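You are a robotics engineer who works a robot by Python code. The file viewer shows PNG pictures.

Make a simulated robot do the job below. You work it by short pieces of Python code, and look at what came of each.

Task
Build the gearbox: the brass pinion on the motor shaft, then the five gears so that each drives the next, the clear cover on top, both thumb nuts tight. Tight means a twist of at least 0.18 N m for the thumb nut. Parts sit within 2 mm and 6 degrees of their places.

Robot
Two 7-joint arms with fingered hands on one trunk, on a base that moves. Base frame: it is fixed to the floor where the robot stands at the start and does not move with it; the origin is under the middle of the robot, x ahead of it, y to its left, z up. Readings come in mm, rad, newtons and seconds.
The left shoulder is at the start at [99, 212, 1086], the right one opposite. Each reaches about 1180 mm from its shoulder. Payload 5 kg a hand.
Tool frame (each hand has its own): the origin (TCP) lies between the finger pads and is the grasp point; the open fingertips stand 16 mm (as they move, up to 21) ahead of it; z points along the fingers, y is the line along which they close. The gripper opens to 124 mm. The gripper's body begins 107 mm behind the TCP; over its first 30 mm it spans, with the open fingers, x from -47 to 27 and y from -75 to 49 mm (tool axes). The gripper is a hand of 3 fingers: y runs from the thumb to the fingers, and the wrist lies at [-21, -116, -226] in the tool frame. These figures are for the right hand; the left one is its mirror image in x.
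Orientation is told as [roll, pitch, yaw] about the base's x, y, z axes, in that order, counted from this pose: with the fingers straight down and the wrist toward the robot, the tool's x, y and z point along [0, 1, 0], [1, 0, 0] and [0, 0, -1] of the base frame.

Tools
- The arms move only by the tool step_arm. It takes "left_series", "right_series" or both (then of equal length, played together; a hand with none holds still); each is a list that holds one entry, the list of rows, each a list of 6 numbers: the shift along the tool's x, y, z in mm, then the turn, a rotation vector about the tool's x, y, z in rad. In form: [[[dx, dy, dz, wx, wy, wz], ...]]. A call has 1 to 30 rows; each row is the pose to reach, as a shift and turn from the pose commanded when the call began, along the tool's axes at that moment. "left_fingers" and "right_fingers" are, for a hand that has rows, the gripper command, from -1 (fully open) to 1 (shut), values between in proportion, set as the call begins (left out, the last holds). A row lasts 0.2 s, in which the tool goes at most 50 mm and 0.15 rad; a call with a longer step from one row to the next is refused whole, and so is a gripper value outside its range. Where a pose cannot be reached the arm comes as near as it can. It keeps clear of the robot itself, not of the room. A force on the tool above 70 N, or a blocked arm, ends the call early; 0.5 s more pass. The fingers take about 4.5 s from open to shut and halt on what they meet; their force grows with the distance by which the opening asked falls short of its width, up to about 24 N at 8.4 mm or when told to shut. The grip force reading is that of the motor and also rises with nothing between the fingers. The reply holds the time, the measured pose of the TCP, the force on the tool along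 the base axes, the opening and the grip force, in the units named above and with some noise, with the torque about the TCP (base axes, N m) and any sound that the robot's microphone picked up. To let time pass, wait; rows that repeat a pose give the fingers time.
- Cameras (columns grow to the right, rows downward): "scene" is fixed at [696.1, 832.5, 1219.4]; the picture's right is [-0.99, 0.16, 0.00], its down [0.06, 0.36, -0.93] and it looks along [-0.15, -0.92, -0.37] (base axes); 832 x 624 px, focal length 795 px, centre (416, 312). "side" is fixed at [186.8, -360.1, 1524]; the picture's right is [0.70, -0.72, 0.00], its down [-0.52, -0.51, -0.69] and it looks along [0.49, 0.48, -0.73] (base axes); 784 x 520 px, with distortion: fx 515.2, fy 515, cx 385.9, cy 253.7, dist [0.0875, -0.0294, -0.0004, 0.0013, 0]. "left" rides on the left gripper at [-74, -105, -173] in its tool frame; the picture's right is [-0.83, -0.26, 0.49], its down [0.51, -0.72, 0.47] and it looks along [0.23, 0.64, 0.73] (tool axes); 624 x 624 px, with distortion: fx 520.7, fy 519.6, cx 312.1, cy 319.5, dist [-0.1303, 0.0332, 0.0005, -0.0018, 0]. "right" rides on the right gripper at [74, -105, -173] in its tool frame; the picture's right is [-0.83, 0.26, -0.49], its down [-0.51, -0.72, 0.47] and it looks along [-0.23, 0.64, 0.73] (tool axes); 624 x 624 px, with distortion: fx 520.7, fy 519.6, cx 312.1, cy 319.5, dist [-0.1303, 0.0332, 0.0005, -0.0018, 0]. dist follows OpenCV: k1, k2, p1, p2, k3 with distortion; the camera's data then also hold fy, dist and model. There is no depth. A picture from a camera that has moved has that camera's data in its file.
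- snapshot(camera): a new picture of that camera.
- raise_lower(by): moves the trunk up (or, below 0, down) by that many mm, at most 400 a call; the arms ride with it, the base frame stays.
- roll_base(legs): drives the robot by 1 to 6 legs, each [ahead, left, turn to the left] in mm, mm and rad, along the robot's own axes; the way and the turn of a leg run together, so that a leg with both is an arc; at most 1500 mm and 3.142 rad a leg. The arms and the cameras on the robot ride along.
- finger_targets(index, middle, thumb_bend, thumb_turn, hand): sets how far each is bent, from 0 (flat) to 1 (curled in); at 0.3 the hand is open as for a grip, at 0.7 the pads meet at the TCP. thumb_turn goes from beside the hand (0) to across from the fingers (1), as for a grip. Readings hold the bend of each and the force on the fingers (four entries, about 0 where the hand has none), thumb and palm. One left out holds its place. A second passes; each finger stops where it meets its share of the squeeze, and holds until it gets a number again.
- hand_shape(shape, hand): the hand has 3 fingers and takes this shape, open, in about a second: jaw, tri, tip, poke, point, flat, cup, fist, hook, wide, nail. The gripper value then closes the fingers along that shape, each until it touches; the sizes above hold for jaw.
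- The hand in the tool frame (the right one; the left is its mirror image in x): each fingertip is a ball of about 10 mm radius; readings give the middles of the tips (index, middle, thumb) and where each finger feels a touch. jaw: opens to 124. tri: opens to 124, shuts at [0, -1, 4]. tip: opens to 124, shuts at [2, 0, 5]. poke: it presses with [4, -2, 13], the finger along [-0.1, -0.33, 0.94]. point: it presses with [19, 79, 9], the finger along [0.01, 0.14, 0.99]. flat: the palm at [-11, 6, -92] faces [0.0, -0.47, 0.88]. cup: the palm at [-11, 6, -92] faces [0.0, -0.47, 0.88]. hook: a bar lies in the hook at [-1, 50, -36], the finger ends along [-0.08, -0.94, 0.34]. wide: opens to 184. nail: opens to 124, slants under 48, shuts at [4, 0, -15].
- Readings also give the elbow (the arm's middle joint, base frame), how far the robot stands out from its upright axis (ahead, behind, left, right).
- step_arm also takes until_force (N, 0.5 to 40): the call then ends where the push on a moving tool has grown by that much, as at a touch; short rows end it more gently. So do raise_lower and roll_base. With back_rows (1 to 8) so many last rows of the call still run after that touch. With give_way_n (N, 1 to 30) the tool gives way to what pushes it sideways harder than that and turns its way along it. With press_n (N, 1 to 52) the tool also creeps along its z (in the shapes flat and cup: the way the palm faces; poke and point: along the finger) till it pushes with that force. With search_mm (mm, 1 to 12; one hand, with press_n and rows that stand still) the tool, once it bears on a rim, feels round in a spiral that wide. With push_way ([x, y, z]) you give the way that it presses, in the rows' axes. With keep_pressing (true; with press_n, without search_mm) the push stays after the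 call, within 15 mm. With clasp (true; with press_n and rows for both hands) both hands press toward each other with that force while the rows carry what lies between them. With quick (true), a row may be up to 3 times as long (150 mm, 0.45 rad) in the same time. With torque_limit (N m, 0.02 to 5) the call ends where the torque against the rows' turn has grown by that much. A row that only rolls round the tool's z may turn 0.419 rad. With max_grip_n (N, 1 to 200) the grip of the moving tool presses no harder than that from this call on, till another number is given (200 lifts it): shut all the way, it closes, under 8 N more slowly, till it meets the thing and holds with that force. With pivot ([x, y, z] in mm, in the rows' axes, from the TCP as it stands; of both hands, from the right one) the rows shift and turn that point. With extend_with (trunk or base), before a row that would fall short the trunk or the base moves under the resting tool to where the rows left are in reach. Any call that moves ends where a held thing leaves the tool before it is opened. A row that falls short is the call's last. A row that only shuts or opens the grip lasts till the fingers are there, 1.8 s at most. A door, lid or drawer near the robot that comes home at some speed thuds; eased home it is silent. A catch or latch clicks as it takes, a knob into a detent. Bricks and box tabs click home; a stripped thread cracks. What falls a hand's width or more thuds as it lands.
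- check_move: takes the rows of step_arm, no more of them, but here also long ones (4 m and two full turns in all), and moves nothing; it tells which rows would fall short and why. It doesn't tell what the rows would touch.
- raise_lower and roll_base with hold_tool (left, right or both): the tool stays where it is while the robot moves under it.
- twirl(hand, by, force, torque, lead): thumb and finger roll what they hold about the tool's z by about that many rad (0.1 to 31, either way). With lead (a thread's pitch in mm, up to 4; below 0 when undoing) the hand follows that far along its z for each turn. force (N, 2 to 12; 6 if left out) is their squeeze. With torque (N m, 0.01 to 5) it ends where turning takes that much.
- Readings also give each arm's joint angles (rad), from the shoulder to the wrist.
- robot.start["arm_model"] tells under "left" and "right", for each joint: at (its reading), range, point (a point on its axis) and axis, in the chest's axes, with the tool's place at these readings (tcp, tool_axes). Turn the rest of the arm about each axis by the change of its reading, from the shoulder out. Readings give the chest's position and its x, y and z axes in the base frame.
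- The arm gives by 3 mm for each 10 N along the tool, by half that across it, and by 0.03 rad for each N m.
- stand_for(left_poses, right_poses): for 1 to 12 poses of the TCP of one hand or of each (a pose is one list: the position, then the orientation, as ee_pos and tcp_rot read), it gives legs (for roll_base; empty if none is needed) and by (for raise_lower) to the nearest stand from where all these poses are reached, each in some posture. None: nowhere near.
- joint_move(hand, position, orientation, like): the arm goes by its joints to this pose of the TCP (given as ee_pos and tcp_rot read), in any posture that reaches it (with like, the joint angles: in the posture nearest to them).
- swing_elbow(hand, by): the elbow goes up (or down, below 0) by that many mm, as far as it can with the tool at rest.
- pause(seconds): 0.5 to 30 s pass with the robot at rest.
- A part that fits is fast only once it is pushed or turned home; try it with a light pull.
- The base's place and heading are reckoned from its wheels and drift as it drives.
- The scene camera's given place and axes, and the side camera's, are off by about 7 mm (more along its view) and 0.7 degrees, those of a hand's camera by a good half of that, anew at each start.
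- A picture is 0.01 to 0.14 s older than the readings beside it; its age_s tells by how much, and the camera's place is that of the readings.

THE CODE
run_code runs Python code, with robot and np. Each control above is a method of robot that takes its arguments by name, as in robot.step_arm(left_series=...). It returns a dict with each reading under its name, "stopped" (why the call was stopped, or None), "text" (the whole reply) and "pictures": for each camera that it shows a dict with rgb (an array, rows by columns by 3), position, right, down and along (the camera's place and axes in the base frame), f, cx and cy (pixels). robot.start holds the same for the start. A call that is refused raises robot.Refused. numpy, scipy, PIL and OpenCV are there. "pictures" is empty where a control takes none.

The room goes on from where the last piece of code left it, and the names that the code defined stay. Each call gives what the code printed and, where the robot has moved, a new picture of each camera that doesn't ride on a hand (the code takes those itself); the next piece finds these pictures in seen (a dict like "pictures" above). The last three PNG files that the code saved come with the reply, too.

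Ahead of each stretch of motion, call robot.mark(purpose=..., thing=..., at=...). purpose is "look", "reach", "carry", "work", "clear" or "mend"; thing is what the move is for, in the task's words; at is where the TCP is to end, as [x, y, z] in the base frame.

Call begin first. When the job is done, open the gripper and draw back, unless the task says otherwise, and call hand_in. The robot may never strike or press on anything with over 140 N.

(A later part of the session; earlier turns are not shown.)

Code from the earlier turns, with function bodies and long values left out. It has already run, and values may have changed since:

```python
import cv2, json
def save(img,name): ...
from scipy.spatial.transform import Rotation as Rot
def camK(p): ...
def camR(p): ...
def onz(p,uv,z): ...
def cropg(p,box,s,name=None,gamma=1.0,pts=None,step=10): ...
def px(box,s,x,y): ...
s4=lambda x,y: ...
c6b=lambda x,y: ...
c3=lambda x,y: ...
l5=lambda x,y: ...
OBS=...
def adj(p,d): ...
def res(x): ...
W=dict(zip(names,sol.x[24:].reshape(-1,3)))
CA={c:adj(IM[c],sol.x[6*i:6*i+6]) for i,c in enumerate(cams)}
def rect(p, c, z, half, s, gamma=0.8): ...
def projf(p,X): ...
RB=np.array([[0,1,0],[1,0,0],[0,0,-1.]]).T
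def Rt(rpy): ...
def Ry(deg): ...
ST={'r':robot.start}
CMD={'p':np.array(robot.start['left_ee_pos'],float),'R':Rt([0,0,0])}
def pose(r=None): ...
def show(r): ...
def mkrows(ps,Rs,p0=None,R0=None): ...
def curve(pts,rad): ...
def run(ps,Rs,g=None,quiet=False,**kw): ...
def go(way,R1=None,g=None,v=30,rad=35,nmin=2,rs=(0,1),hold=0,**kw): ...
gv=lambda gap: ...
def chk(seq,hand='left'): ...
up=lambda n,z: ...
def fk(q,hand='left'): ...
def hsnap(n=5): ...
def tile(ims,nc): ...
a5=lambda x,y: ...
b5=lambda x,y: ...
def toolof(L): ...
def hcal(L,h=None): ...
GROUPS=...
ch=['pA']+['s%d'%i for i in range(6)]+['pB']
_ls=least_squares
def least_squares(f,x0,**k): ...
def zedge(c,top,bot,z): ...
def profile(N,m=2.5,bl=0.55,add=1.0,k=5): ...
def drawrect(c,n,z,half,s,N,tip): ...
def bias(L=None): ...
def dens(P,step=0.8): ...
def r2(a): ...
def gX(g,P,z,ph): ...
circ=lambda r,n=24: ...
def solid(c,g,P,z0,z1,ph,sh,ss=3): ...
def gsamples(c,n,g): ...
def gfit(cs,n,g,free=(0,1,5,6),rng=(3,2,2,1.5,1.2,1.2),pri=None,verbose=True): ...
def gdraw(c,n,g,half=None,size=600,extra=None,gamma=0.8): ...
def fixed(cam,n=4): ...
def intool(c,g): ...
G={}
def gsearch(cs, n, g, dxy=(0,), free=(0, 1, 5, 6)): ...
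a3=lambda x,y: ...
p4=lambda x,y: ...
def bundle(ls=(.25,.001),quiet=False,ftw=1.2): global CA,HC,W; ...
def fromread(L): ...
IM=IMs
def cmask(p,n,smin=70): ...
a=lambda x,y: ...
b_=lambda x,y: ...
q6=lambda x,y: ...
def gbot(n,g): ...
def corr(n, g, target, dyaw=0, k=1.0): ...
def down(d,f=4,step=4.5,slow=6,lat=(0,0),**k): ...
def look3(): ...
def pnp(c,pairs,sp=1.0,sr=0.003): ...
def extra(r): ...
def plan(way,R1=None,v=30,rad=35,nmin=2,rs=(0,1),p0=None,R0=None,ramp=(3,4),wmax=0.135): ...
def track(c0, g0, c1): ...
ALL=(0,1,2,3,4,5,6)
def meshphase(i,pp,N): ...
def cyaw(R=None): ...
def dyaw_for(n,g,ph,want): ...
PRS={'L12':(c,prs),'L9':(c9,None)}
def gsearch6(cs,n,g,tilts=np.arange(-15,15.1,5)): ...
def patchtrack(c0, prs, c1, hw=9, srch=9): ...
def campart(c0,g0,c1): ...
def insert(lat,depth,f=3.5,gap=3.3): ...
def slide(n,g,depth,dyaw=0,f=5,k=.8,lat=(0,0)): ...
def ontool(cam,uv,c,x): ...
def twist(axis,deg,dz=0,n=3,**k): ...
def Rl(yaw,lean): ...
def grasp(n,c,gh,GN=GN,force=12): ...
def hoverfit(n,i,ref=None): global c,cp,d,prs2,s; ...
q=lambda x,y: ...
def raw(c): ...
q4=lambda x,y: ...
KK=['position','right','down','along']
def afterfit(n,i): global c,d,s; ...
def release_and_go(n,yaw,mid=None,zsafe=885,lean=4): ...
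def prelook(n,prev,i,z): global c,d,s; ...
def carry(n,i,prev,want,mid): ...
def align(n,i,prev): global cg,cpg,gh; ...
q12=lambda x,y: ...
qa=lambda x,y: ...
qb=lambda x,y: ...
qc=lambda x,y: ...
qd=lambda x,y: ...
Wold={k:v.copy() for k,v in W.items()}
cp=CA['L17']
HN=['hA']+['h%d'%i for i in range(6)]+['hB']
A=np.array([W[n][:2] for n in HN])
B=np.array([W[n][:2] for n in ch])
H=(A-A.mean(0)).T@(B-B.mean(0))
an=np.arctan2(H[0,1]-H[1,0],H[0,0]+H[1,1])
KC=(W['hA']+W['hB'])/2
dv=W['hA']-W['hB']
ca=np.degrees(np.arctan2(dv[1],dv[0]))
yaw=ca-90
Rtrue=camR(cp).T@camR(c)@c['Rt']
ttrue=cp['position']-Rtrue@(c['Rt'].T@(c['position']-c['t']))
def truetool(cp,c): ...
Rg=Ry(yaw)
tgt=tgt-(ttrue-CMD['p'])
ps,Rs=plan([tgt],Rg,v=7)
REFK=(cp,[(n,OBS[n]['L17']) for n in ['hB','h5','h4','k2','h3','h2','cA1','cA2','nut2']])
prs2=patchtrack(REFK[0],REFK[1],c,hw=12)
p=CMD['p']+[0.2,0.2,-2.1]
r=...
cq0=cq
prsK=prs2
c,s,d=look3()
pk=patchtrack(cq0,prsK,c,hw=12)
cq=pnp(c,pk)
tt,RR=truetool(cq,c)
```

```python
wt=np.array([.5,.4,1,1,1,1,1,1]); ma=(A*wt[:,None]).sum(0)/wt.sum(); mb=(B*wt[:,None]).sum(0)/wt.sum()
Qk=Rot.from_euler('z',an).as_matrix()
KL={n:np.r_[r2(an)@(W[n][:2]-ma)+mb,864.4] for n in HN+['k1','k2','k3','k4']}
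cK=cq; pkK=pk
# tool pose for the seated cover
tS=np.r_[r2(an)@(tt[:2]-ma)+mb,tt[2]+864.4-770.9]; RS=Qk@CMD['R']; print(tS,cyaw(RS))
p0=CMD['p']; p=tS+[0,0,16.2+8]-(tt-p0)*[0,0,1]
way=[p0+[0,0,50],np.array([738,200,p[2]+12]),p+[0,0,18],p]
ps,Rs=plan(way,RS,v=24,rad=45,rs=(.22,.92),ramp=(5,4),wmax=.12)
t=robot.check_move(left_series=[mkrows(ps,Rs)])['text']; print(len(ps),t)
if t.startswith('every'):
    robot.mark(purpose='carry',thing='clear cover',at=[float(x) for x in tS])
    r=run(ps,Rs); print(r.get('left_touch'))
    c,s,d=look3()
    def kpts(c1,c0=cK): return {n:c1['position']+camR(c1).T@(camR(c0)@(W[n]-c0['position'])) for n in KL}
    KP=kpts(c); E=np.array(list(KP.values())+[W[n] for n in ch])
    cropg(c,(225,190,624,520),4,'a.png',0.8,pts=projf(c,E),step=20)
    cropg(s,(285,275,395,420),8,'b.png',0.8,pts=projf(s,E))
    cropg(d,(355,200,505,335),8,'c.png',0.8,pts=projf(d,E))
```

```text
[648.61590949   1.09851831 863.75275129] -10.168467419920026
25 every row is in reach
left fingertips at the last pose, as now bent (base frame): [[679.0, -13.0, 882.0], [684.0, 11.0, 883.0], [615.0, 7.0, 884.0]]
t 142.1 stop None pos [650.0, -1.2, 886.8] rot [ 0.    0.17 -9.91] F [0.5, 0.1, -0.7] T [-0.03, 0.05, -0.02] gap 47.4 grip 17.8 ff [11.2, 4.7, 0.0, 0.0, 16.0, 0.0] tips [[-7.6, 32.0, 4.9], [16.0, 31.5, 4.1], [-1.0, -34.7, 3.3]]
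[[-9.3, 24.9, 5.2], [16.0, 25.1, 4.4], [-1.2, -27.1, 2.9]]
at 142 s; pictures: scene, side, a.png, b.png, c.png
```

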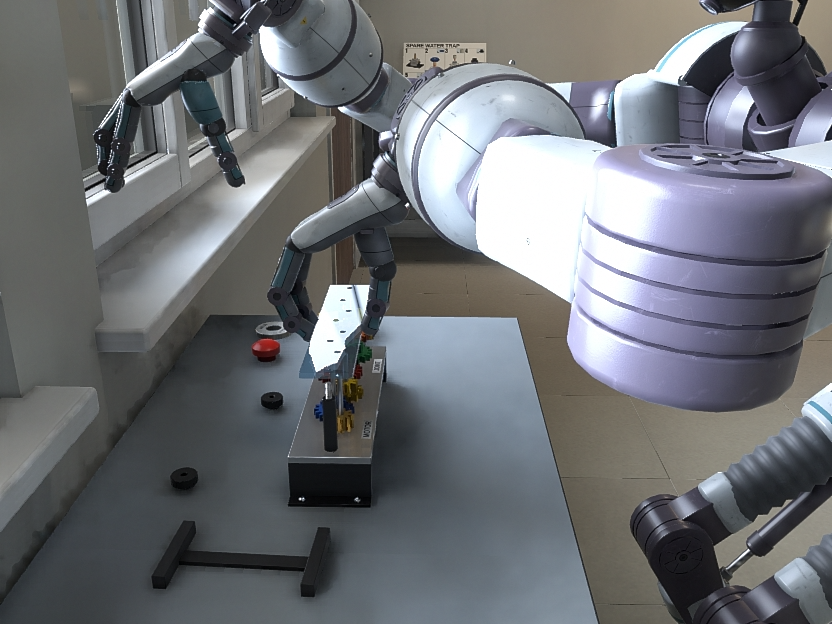

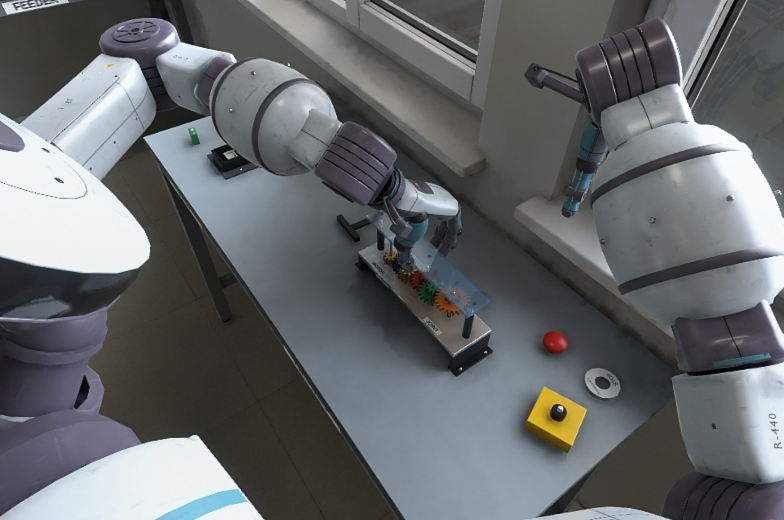

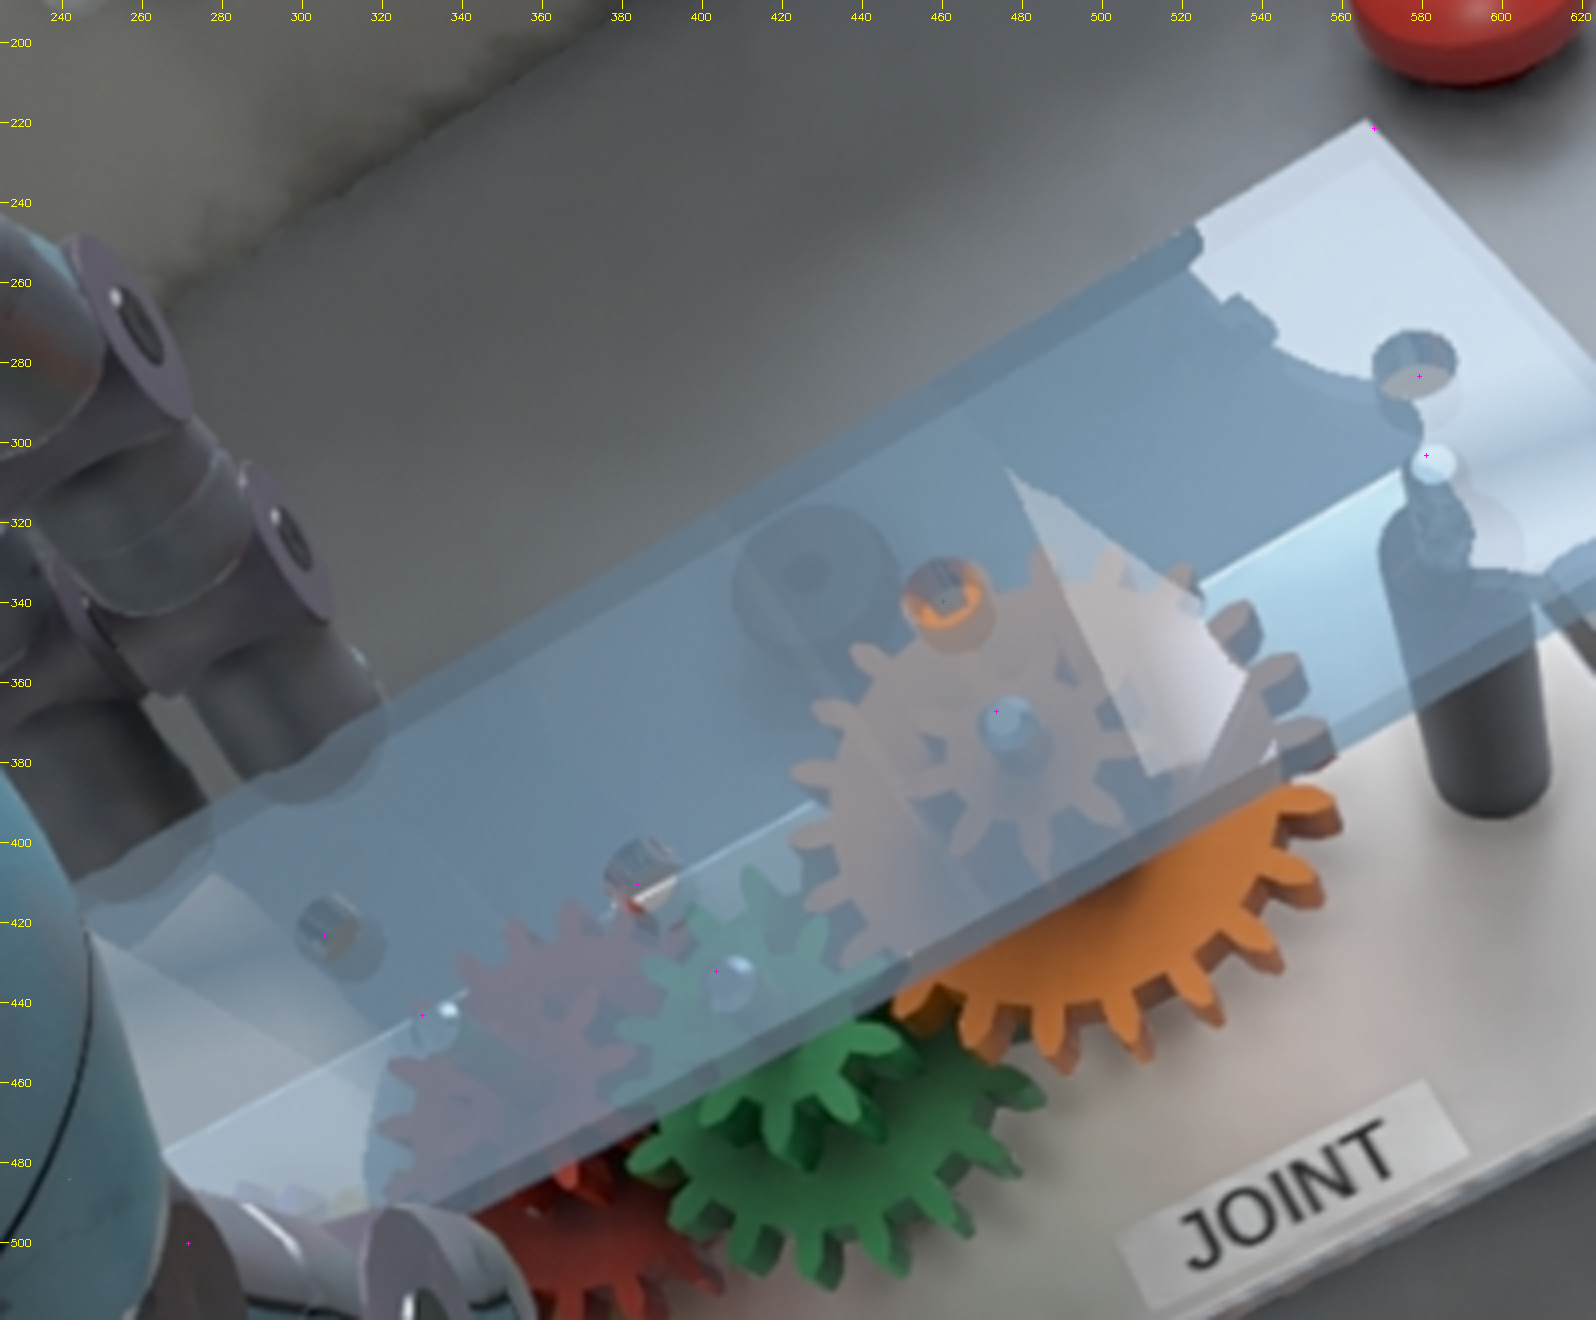

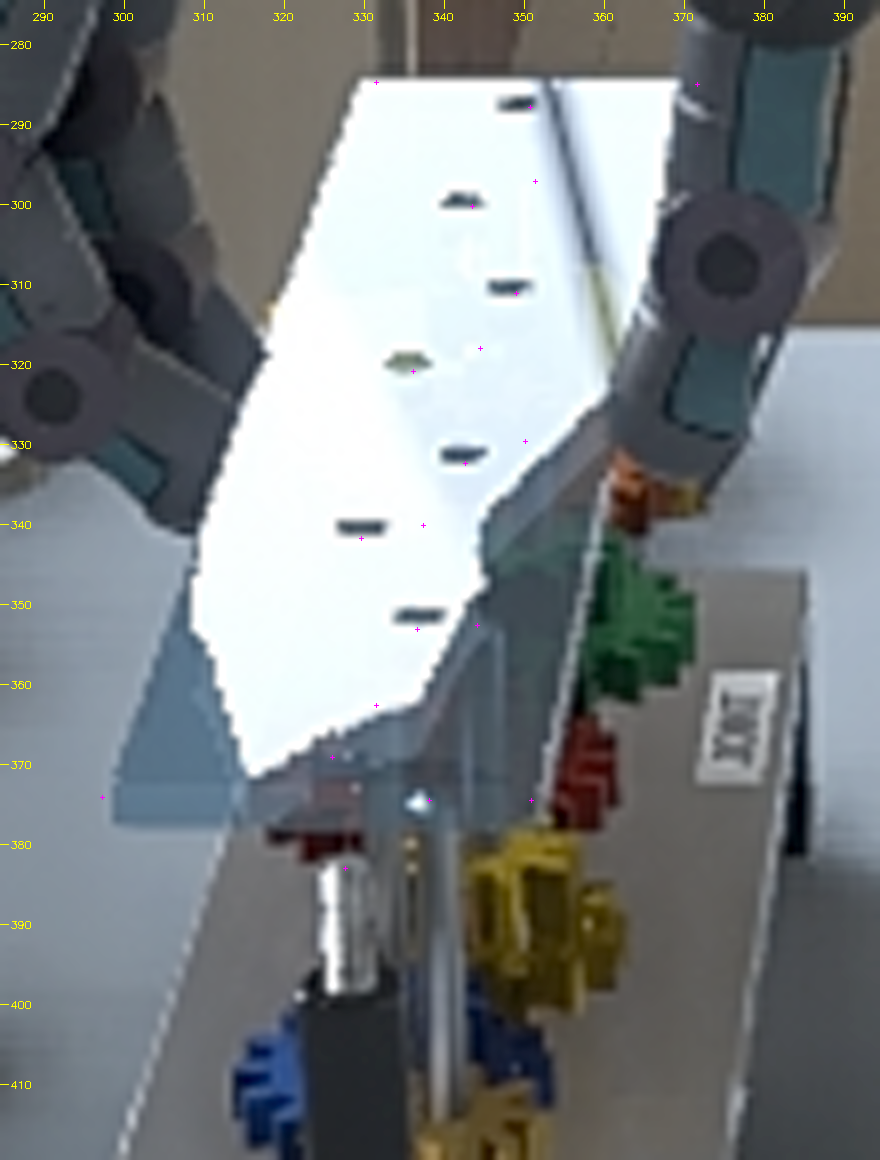

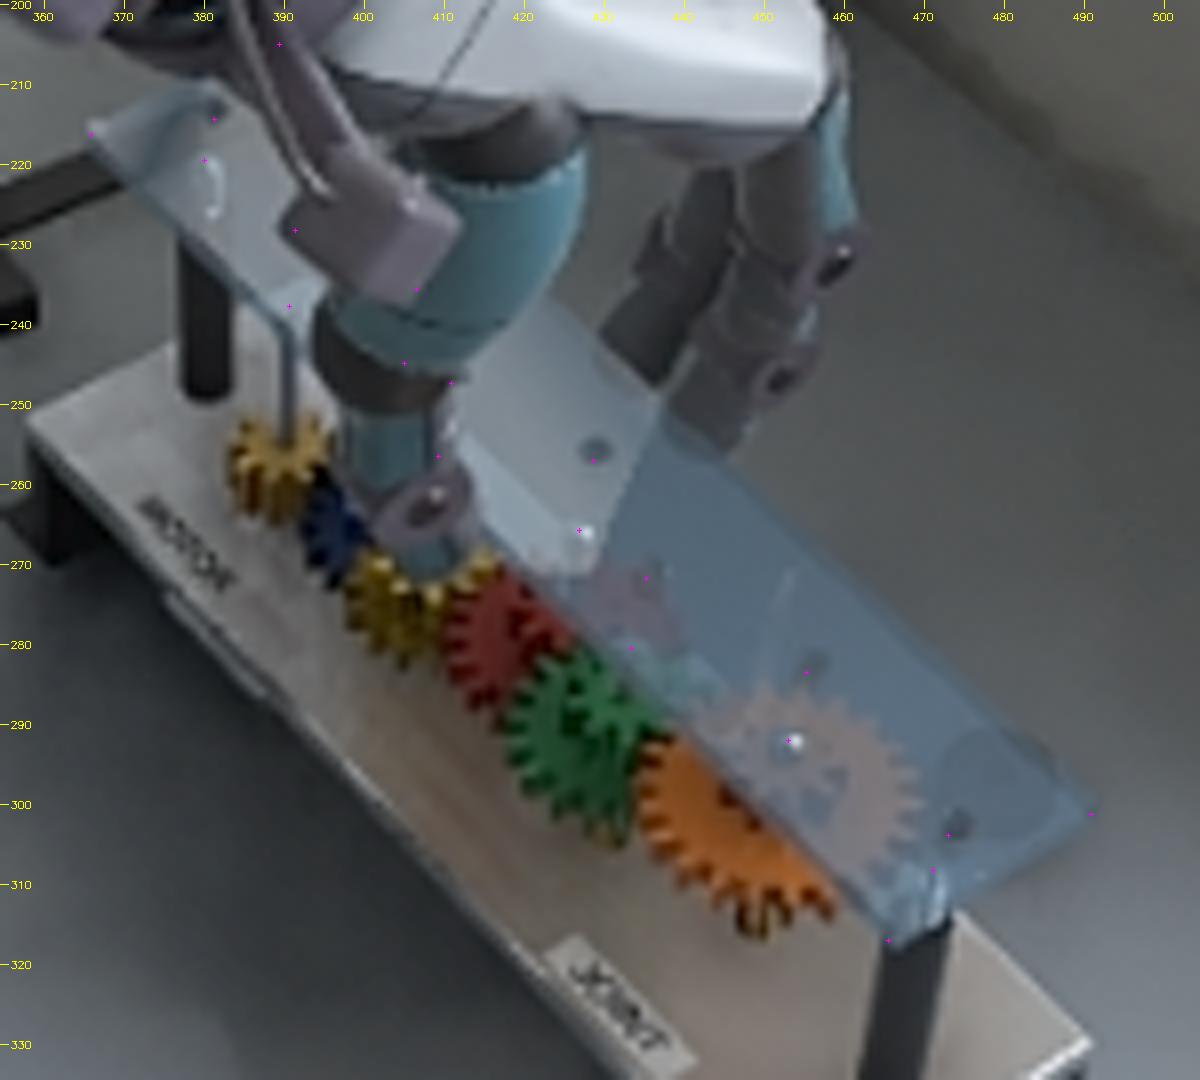

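```python
qa=lambda x,y:px((225,190),4,x,y); qb=lambda x,y:px((285,275),8,x,y); qc=lambda x,y:px((355,200),8,x,y)
prs=[('pB',qa(1434,464)),('s5',qa(1005,720)),('s4',qa(726,982)),('s3',qa(431,1024)),('j0',qa(1425,1078)),('j1',qa(1472,1150)),('j2',qa(1153,1312)),('j3',qa(1112,1238)),('nut2',qa(806,571))]
cp=pnp(c,prs)
KM={n:(KL[n] if n[0]=='k' else np.r_[(.5*KL[n]+.5*W[m])[:2],864.4]) for n,m in list(zip(HN,ch))+[('k%d'%i,None) for i in (1,2,3,4)]}
def darkc(p,uv,hx=5,hy=3):
    g=p['rgb'].astype(float).mean(2); u,v=np.round(uv).astype(int); P=g[v-hy:v+hy+1,u-hx:u+hx+1]; bg=np.median(np.r_[P[0],P[-1],P[:,0],P[:,-1]]); w=np.maximum(bg-P-8,0)
    if bg<225 or w.sum()<300 or w[0].sum()+w[-1].sum()+w[:,0].sum()+w[:,-1].sum()>60: return None
    Y,X=np.mgrid[v-hy:v+hy+1,u-hx:u+hx+1]; return ((X*w).sum()/w.sum(),(Y*w).sum()/w.sum())
oh=[('hB',qa(1414,364)),('h5',qa(944,593)),('h4',qa(641,872)),('h3',qa(327,928)),('k2',qa(1366,117))]
os_=[(n,darkc(s,qb(*a)) or qb(*a)) for n,a in [('hB',(517,103)),('h5',(461,200)),('h4',(509,287)),('h3',(408,362)),('h2',(463,454)),('h1',(361,527)),('h0',(419,614))]]
od=[('hA',qc(216,109)),('h3',qc(595,449)),('h5',qc(815,661)),('hB',qc(957,825))]
KO=np.mean([KM[n] for n in ['hA','hB']],0)
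def kT(x,n): return Rot.from_rotvec(x[3:]).as_matrix()@(KM[n]-KO)+KO+x[:3]
def kfit(obs,x0=None):
    f=lambda x:np.concatenate([(projf(cam,kT(x,n))[0]-uv)/sg for cam,o,sg in obs for n,uv in o]+[x[3:]/0.03])
    sol=_ls(f,np.r_[0,0,15,0,0,0.] if x0 is None else x0,x_scale=[1,1,1,.01,.01,.01]); x=sol.x
    print('cover',x[:3].round(2),np.degrees(x[3:]).round(2),'A',(kT(x,'hA')-KM['hA']).round(2),'B',(kT(x,'hB')-KM['hB']).round(2),'maxres',np.abs(sol.fun).max().round(1)); return x
xk=kfit([(cp,oh,.5),(s,os_,.3),(d,od,.35)]); kfit([(cp,oh,.5)]); kfit([(s,os_,.3),(d,od,.35)]);
print(os_)
```

```text
pnp [ 0.98 -0.27  0.85] [ 2.9  0.1 -1.5] [ 0.1 -0.1 -0.2 -0.2 -0.2 -0.3  0.1  0.2 -0.   0.4 -0.2  0.7 -0.1  0.
  0.6 -0.7 -0.2  0.2]
cover [ 1.56 -1.97 24.54] [ 0.78 -0.3   0.5 ] A [ 0.5  -1.79 26.29] B [ 2.61 -2.14 22.78] maxres 2.2
cover [ 2.45 -2.08 23.52] [ 0.55 -0.67  0.22] A [ 1.98 -2.01 24.95] B [ 2.93 -2.16 22.1 ] maxres 1.3
cover [ 1.44 -1.39 24.73] [ 0.67 -0.65  0.48] A [ 0.41 -1.22 26.39] B [ 2.47 -1.56 23.07] maxres 2.2
[('hB', (349.1875, 287.4375)), ('h5', (np.float64(342.2888057707721), np.float64(299.63051028586693))), ('h4', (np.float64(348.13979788257944), np.float64(310.43527430221366))), ('h3', (np.float64(335.5108173076923), np.float64(319.81322115384614))), ('h2', (np.float64(342.2617398831422), np.float64(331.3698333694006))), ('h1', (np.float64(329.72517698311856), np.float64(340.4745870393901))), ('h0', (336.9375, 351.3125))]
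at 142 s; pictures: none, as the robot has not moved
```

```python
import inspect
c1,s1_,d1=look3()
save(c1['rgb'],'a.png'); save(s1_['rgb'],'b.png'); save(d1['rgb'],'c.png')
print(ST['r']['text'])
```

```text
time_s: 142.1
left_ee_pos: [650.0, -1.2, 886.8]
left_tcp_rot: [0.0, 0.003, -0.173]
left_wrist_force: [0.5, 0.1, -0.7]
left_torque: [-0.03, 0.05, -0.02]
left_finger_gap: 47.4
left_gripper_force: 17.8
left_shape: jaw
left_bend: [0.56, 0.56, 0.55, 1.0]
left_finger forces: [11.2, 4.7, 0.0, 0.0, 16.0, 0.0]
left_fingertips: [[-7.6, 32.0, 4.9], [16.0, 31.5, 4.1], [-1.0, -34.7, 3.3]]
left_touch: [[-9.3, 24.9, 5.2], [16.0, 25.1, 4.4], [-1.2, -27.1, 2.9]]
left_joint angles: [2.229, 0.668, -1.536, 2.22, 0.988, -1.48, 1.398]
left_elbow: [497.2, 478.0, 1099.5]
right_ee_pos: [833.2, -164.7, 1023.7]
right_tcp_rot: [0.0, 0.001, 0.001]
right_wrist_force: [-1.0, 0.5, 0.3]
right_torque: [0.03, -0.01, 0.02]
right_finger_gap: 123.8
right_gripper_force: 0.1
right_shape: jaw
right_bend: [0.3, 0.3, 0.3, 0.97]
right_finger forces: [0.1, 0.0, 0.0, 0.1, 0.1, 0.0]
right_fingertips: [[9.0, 70.9, 4.3], [-16.5, 72.1, 5.4], [0.1, -71.9, 2.3]]
right_joint angles: [2.035, 0.702, -0.984, 1.763, -2.152, 1.667, -2.292]
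right_elbow: [482.0, -497.4, 1042.7]
left joints allow a turn about the tool's z of: [4.189, -2.094]
trunk travel left (down, up): [-276.0, 288.0]
robot x, y, heading: [0.7, -0.6, 0.002]
stands out: [930.0, 297.0, 556.0, 593.0]
chest position: [82.7, 0.9, 1099.0]
chest axes: [[0.8075, 0.0, -0.5898], [0.0, 1.0, 0.0], [0.5898, 0.0, 0.8075]]
at 142 s; pictures: a.png, b.png, c.png
```

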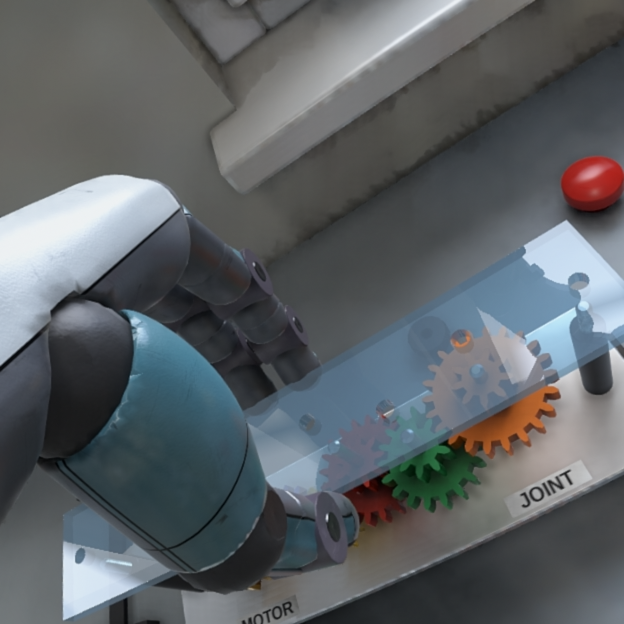

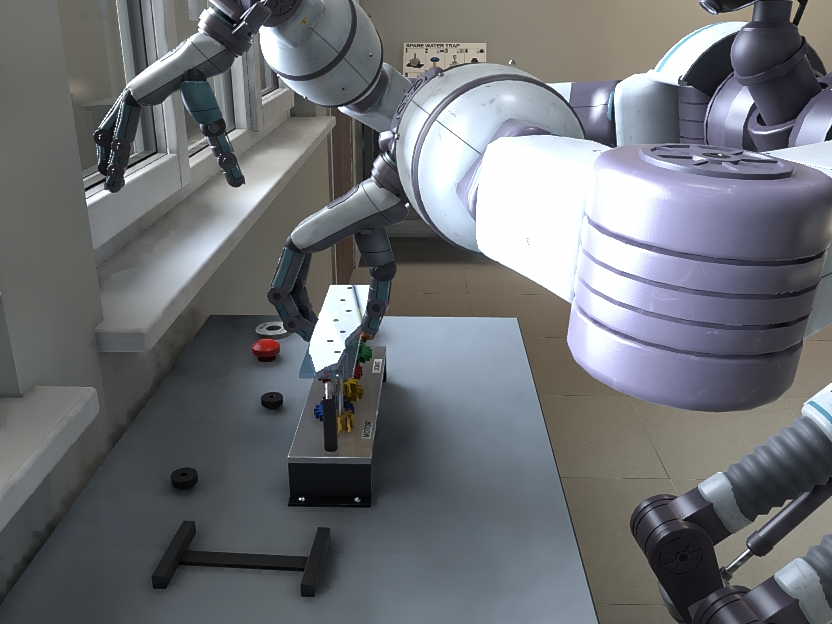

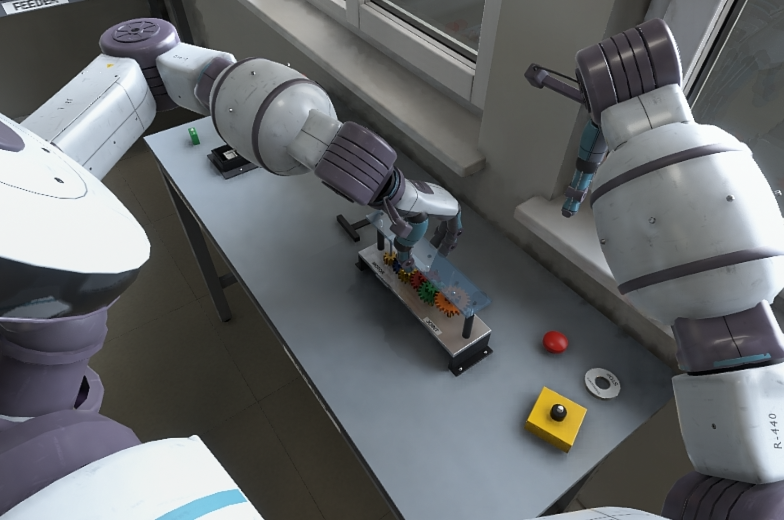

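```python
for n in KM: print(n,projf(cp,kT(xk,n))[0].round(1))
for n in ['pA','s0','s1','s2']: print(n,projf(cp,W[n])[0].round(1))
cropg(c1,(40,480,220,624),6,'a.png',pts=[projf(cp,kT(xk,n))[0] for n in KM]+[projf(cp,W['pA'])[0]])
```

```text
hA [ 78.4 557.2]
h0 [141.1 537.3]
h1 [188.9 487.8]
h2 [242.6 484.7]
h3 [306.  422.6]
h4 [384.7 408.7]
h5 [460.4 337.4]
hB [578.7 280.2]
k1 [655.9 314.6]
k2 [566.1 218.9]
k3 [ 62.3 514.1]
k4 [ 62.6 621.2]
pA [102.1 565.1]
s0 [179.  549.3]
s1 [223.1 504.7]
s2 [274.1 502.8]
at 142 s; pictures: a.png
```

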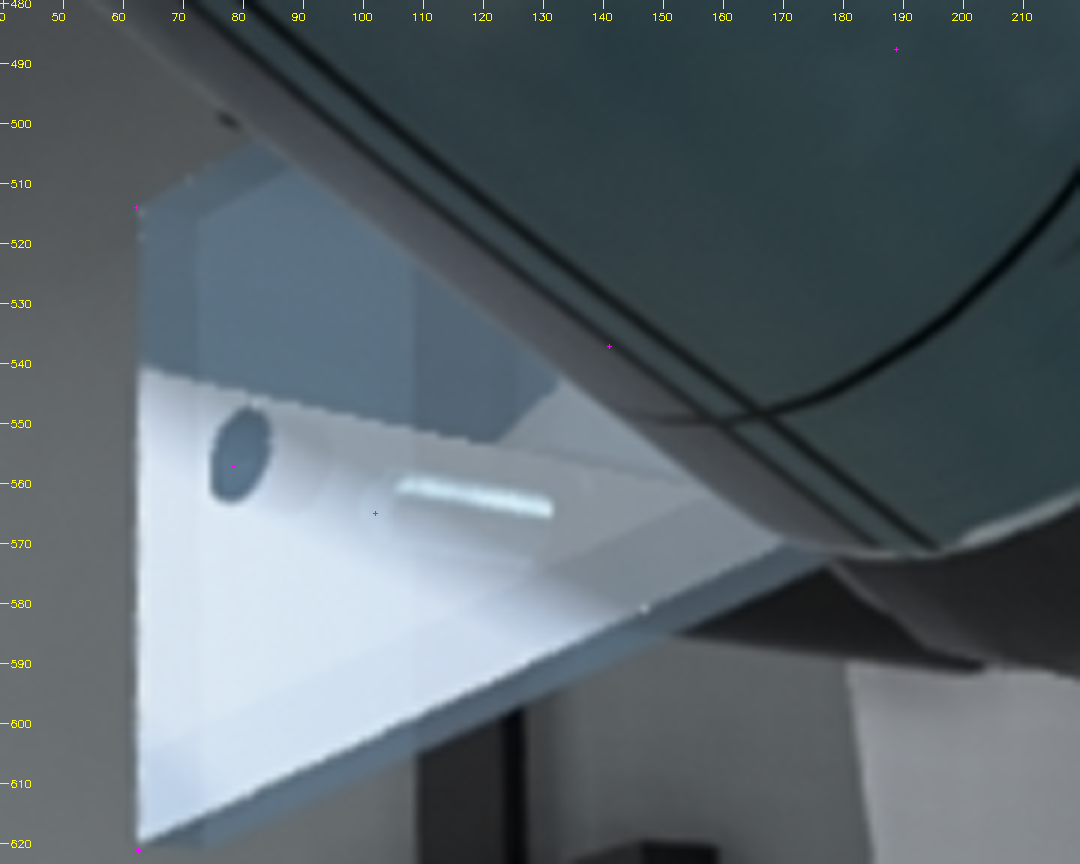

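```python
def enh(p,box,s,k=6,sg=5):
    im=p['rgb'].astype(np.float32); hp=im-cv2.GaussianBlur(im,(0,0),sg); o=np.clip(128+k*hp,0,255).astype(np.uint8)
    return o
cropg(enh(c1,None,None),(60,525,160,600),11,'a.png',pts=[projf(cp,W['pA'])[0],projf(cp,W['pA']-[0,0,16.2])[0]])
cropg(c1,(545,255,620,345),10,'b.png',pts=[projf(cp,W['pB'])[0],projf(cp,W['pB']-[0,0,16.2])[0],projf(cp,kT(xk,'hB'))[0],projf(cp,kT(xk,'hB')-[0,0,6])[0]])
```

```text
at 142 s; pictures: a.png, b.png
```

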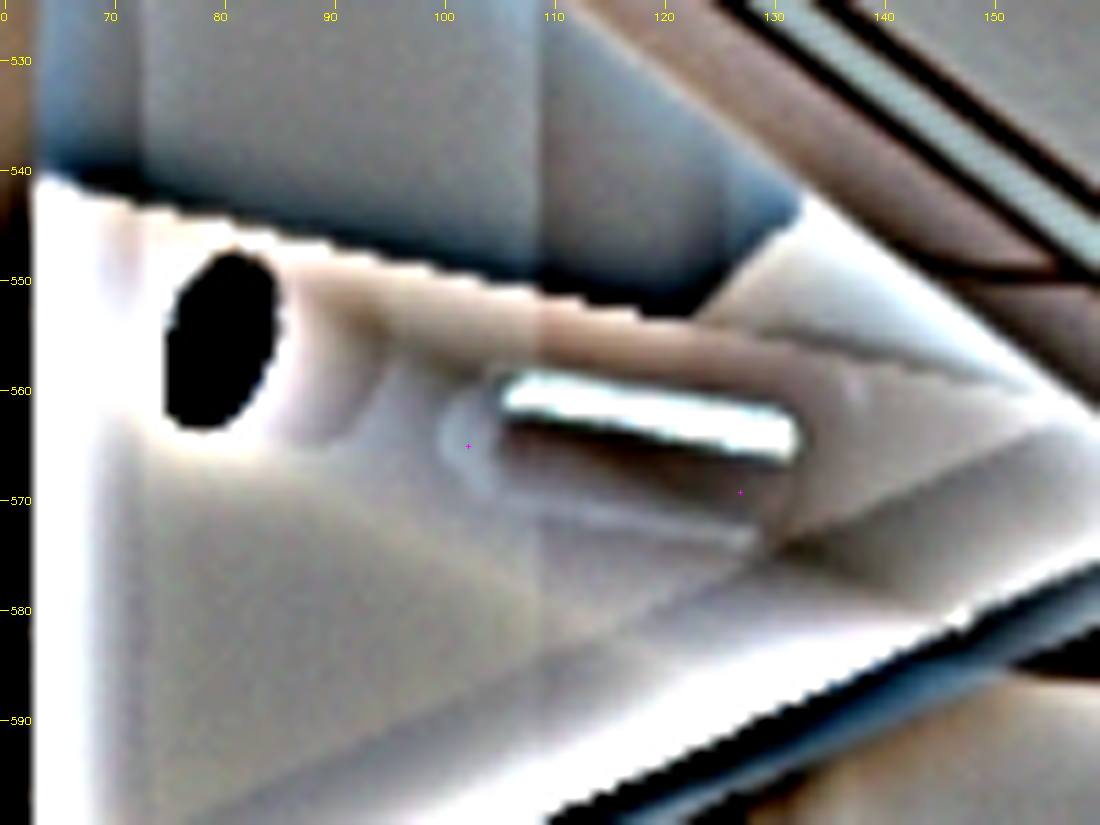

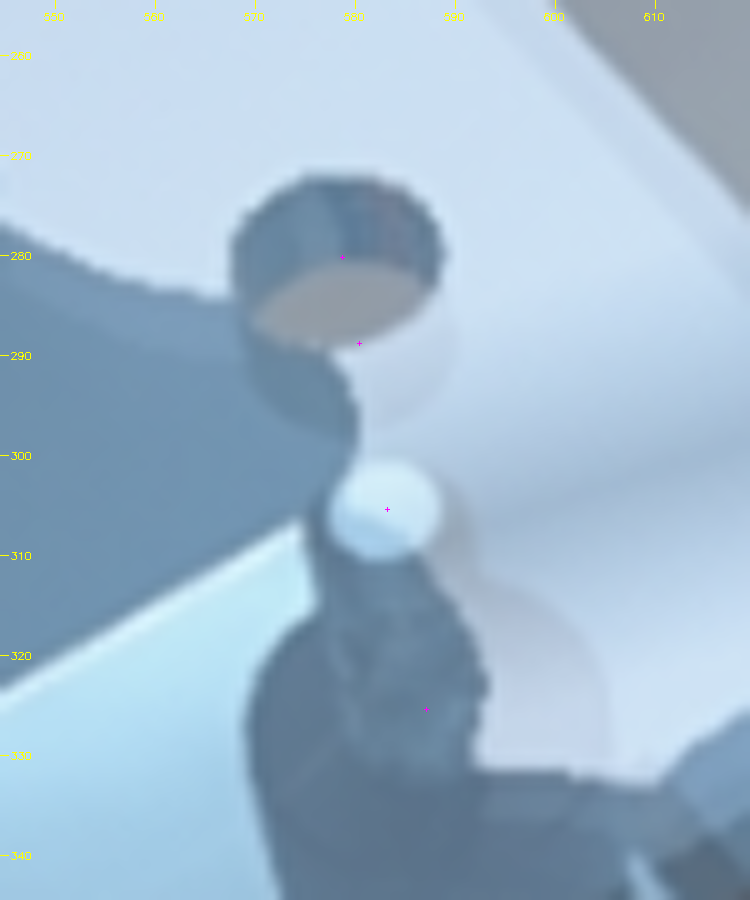

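```python
W['pA']=np.array([668.75,124.85,874.6])
prs2=prs+[('pA',(103.0,564.2))]
cp=pnp(c1,prs2); c=c1
oh2=oh+[('hA',(79.7,555.4)),('k3',(63,514.2)),('k4',(62.4,620.4))]
xk=kfit([(cp,oh2,0.6),(s,os_,0.3),(d,od,0.4)],xk)
xk_h=kfit([(cp,oh2,0.6)],xk)
```

```text
pnp [ 0.86 -0.39  0.93] [ 3.1 -0.2 -0.7] [ 0.1 -0.  -0.1 -0.2 -0.2 -0.4  0.2  0.  -0.1  0.4 -0.3  0.7 -0.1 -0.
  0.5 -0.8 -0.   0.2 -0.1  0.2]
cover [ 1.58 -1.97 24.52] [0.78 0.09 0.46] A [ 0.62 -1.81 26.13] B [ 2.54 -2.13 22.92] maxres 2.1
cover [ 1.86 -2.1  24.21] [0.94 0.16 0.54] A [ 0.73 -1.91 26.14] B [ 2.99 -2.28 22.27] maxres 1.5
at 142 s; pictures: none, as the robot has not moved
```

```python
def kmove(x,dz,n=4,fr=1.0,**k):
    M=KO+x[:3]; ps=[];Rs=[]
    for a in (1-np.cos(np.pi*np.arange(1,n+1)/n))/2:
        Q=Rot.from_rotvec(-x[3:]*a*fr).as_matrix(); ps.append(M+Q@(CMD['p']-M)+a*np.array([-x[0],-x[1],-dz])); Rs.append(Q@CMD['R'])
    return run(ps,Rs,**k)
xm=.7*xk+.3*xk_h
robot.mark(purpose='carry',thing='clear cover',at=[647,3,862.5])
r=kmove(xm,5.0,until_force=4)
cp0,prs0,oh0,xk0=cp,prs2,oh2,xk
c,s,d=look3()
prs=patchtrack(cp0,prs0,c)
cp=pnp(c,prs)
xg=np.r_[0,0,19.5,0,0,0]
qa=cropg(enh(c,None,None),(60,525,160,600),8,pts=[projf(cp,W['pA'])[0],dict(oh0)['hA']])
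qb=cropg(c,(545,255,620,330),8,pts=[projf(cp,W['pB'])[0],dict(oh0)['hB']])
save(tile([qa,qb],2),'a.png')
cropg(c,(225,190,624,520),4,'b.png',pts=[projf(cp,W[n])[0] for n,_ in prs0]+[uv for n,uv in oh0])
qb=cropg(s,(285,275,395,420),7,pts=[projf(s,kT(xg,n))[0] for n in KM]); qc=cropg(d,(355,200,505,335),7,pts=[projf(d,kT(xg,n))[0] for n in KM])
save(tile([qb,qc],2),'c.png')
```

```text
t 143.5 stop None pos [647.1, 2.3, 881.2] rot [ -0.57   0.23 -10.6 ] F [-0.2, 0.8, -0.9] T [0.0, 0.0, 0.02] gap 47.4 grip 17.7 ff [11.2, 4.7, 0.0, 0.1, 15.9, 0.0] tips [[-7.6, 32.0, 4.9], [16.0, 31.5, 4.1], [-1.0, -34.7, 3.3]]
tracked ['s5', 's4', 's3', 'j0', 'j1', 'j2', 'j3', 'pA']
pnp [0.47 0.51 0.92] [ 1.1  3.3 -0.7] [-0.1 -0.7 -0.4 -0.5  0.2  0.1  0.1  0.5 -0.2  0.9 -0.4  0.2  0.6 -0.7
  0.2  0.3]
at 143 s; pictures: scene, side, a.png, b.png
```

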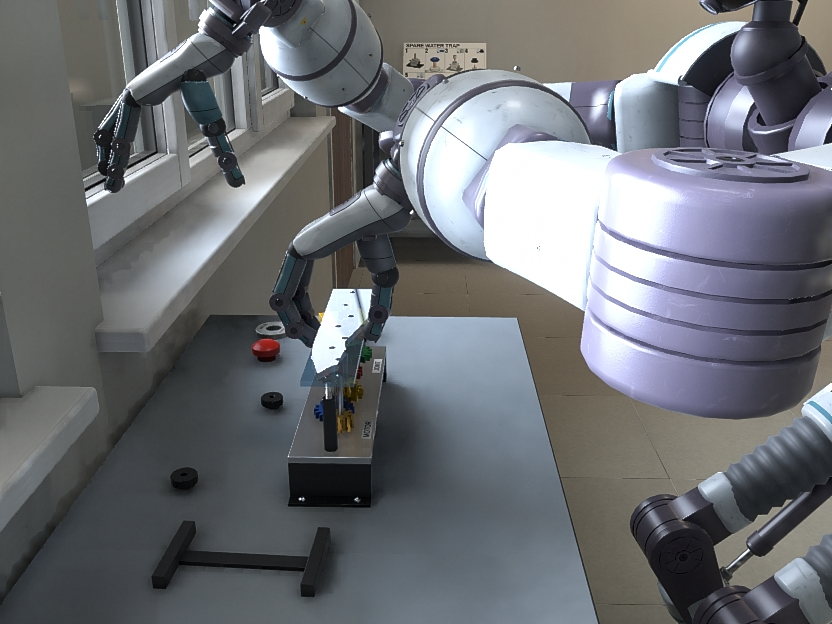

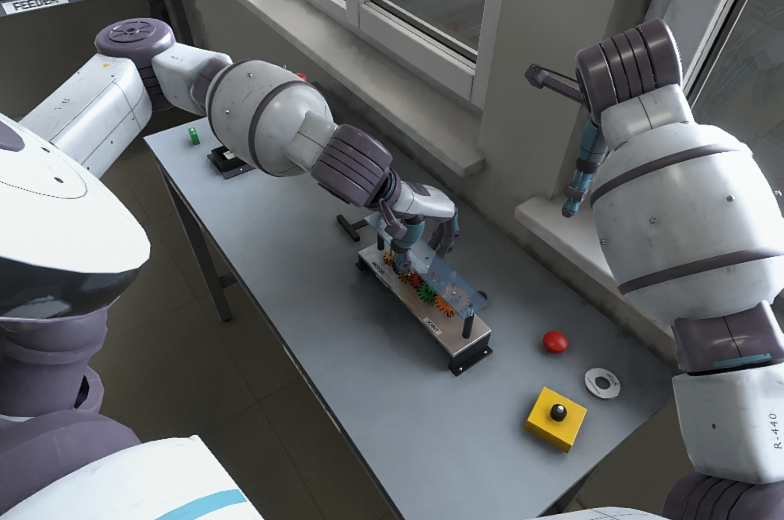

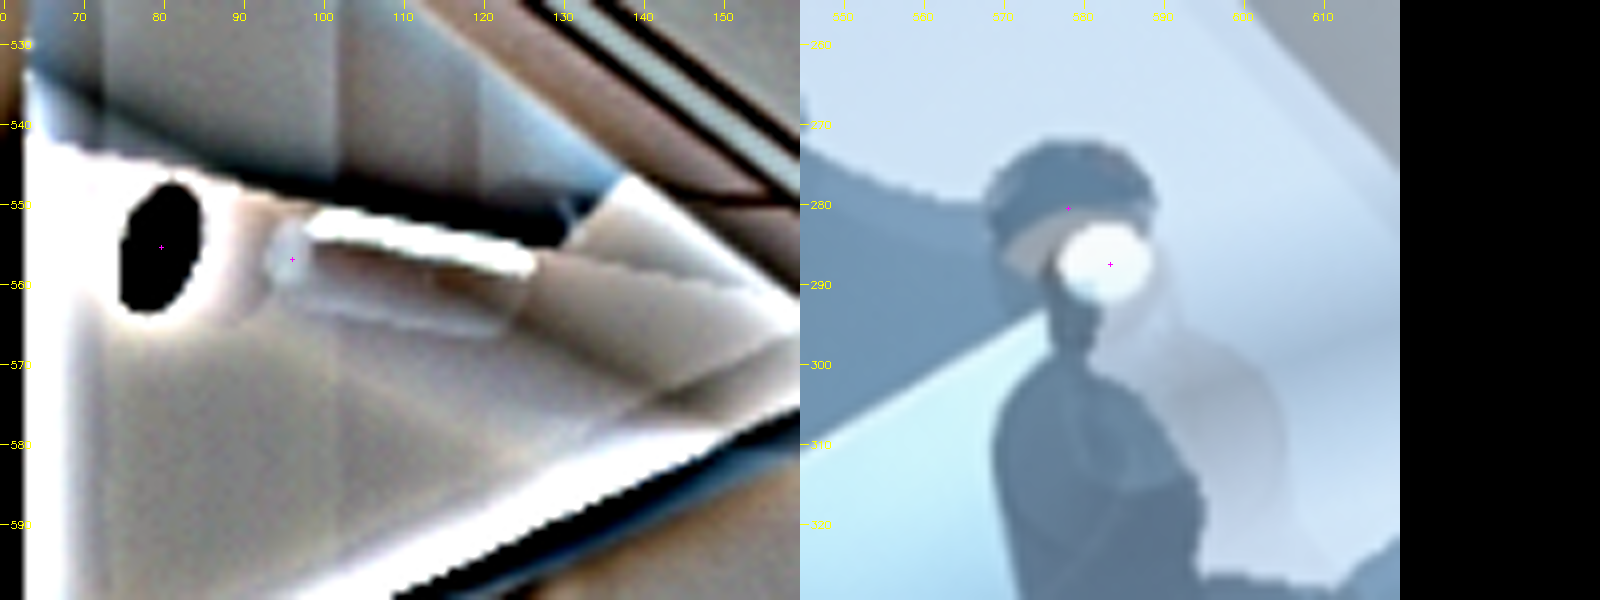

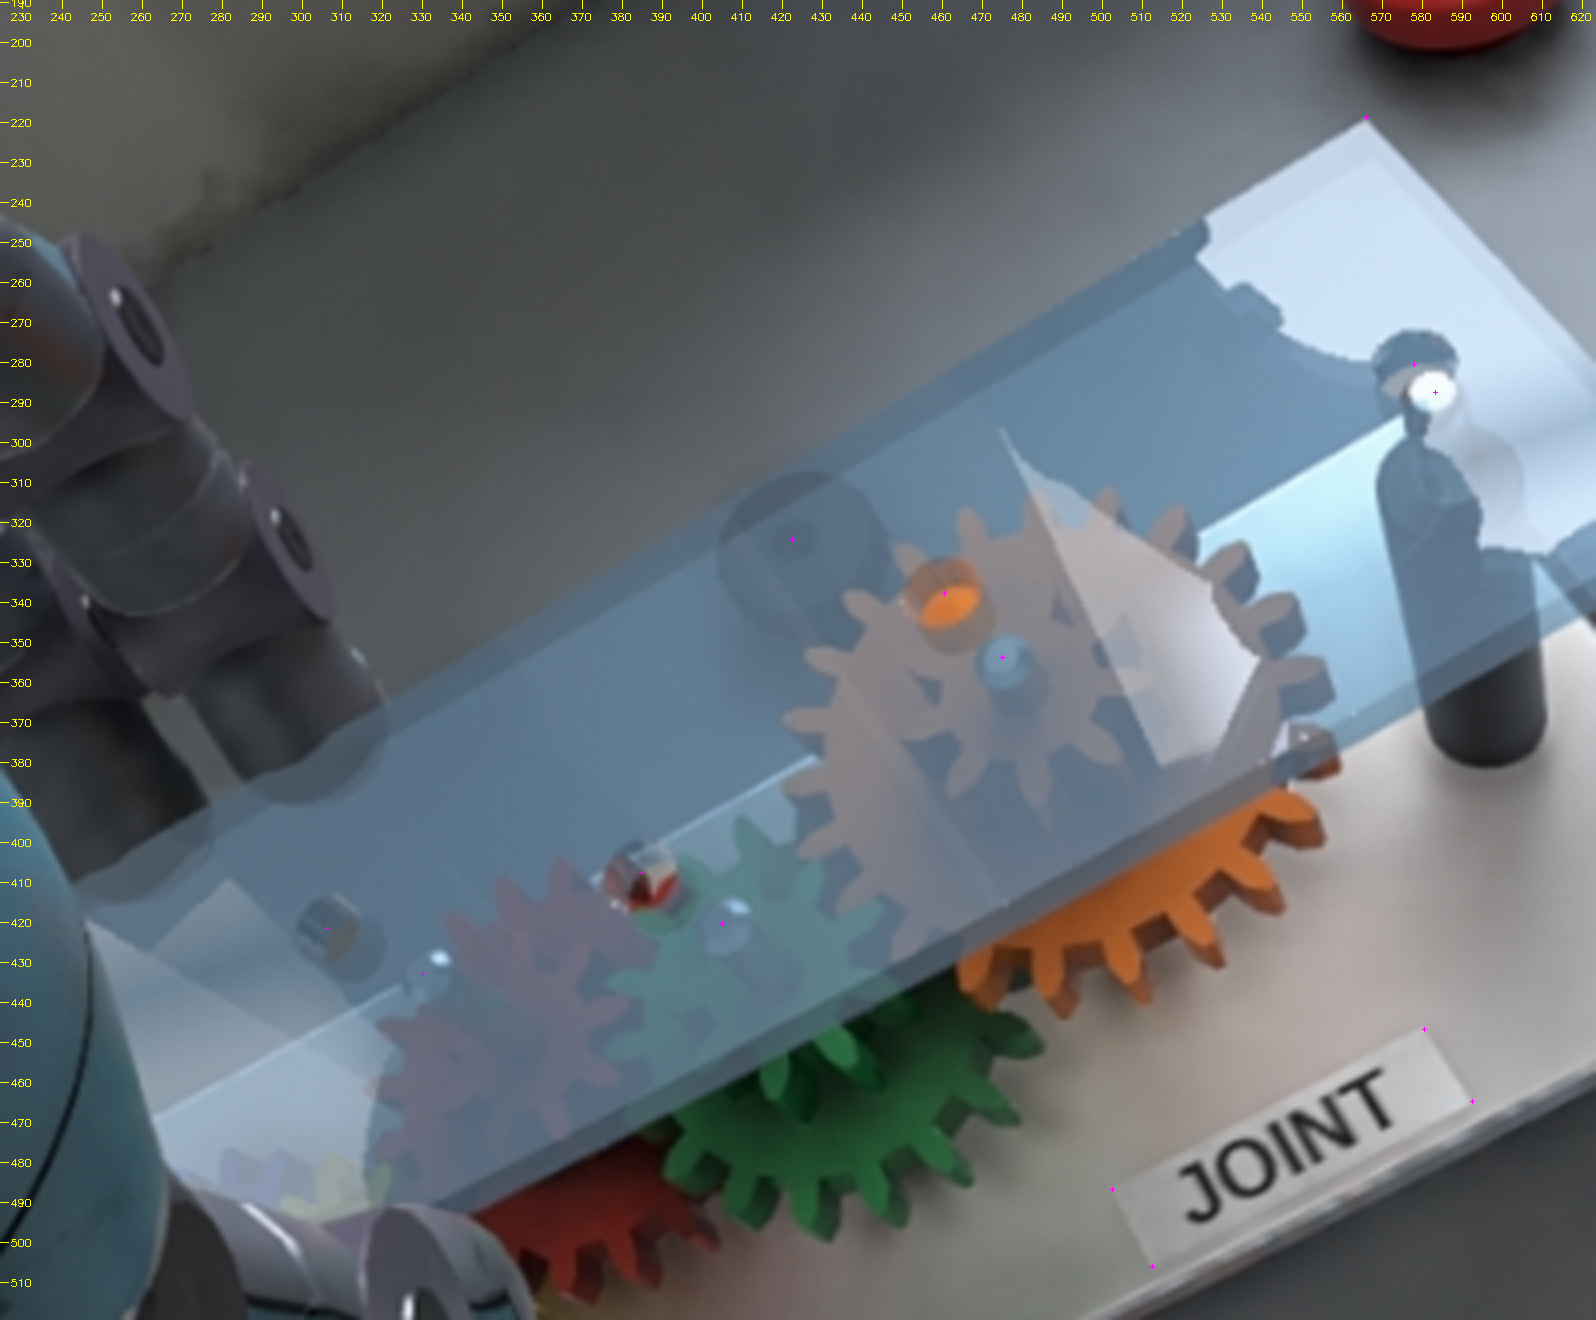

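```python
prs=prs+[('pB',(582.7,287.3))]
cp=pnp(c,prs)
xk_h=kfit([(cp,oh0,0.6)],xg)
os_=[(n,darkc(s,projf(s,kT(xk_h,n))[0])) for n in ['hB','h5','h4','h3','h2','h1','h0','hA']]; print(os_)
os_=[o for o in os_ if o[1] is not None]
xk=kfit([(cp,oh0,0.6),(s,os_,0.3)],xk_h)
qb=cropg(s,(285,275,395,420),7,pts=[projf(s,kT(xk,n))[0] for n in KM]); qc=cropg(d,(355,200,505,335),7,pts=[projf(d,kT(xk,n))[0] for n in KM])
save(qb,'a.png');save(qc,'b.png')
```

```text
pnp [0.19 0.54 0.84] [ 1.1  2.2 -1.3] [-0.3 -0.8 -0.5 -0.6  0.1  0.1  0.   0.5 -0.2  0.9 -0.4  0.2  0.6 -0.7
  0.3  0.4  0.3  0.2]
cover [-0.4   1.57 18.56] [ 0.37  0.25 -0.07] A [-0.25  1.54 19.26] B [-0.55  1.6  17.87] maxres 1.5
[('hB', None), ('h5', (np.float64(345.2113156100886), np.float64(304.4686434901159))), ('h4', (np.float64(350.5949820788531), np.float64(315.62410394265237))), ('h3', (np.float64(338.0890195255091), np.float64(325.72044929666174))), ('h2', None), ('h1', (np.float64(331.6374087591241), np.float64(347.26277372262774))), ('h0', None), ('hA', None)]
cover [-0.59  1.64 18.71] [ 0.28  0.3  -0.12] A [-0.32  1.59 19.19] B [-0.85  1.69 18.23] maxres 1.9
at 143 s; pictures: a.png, b.png
```

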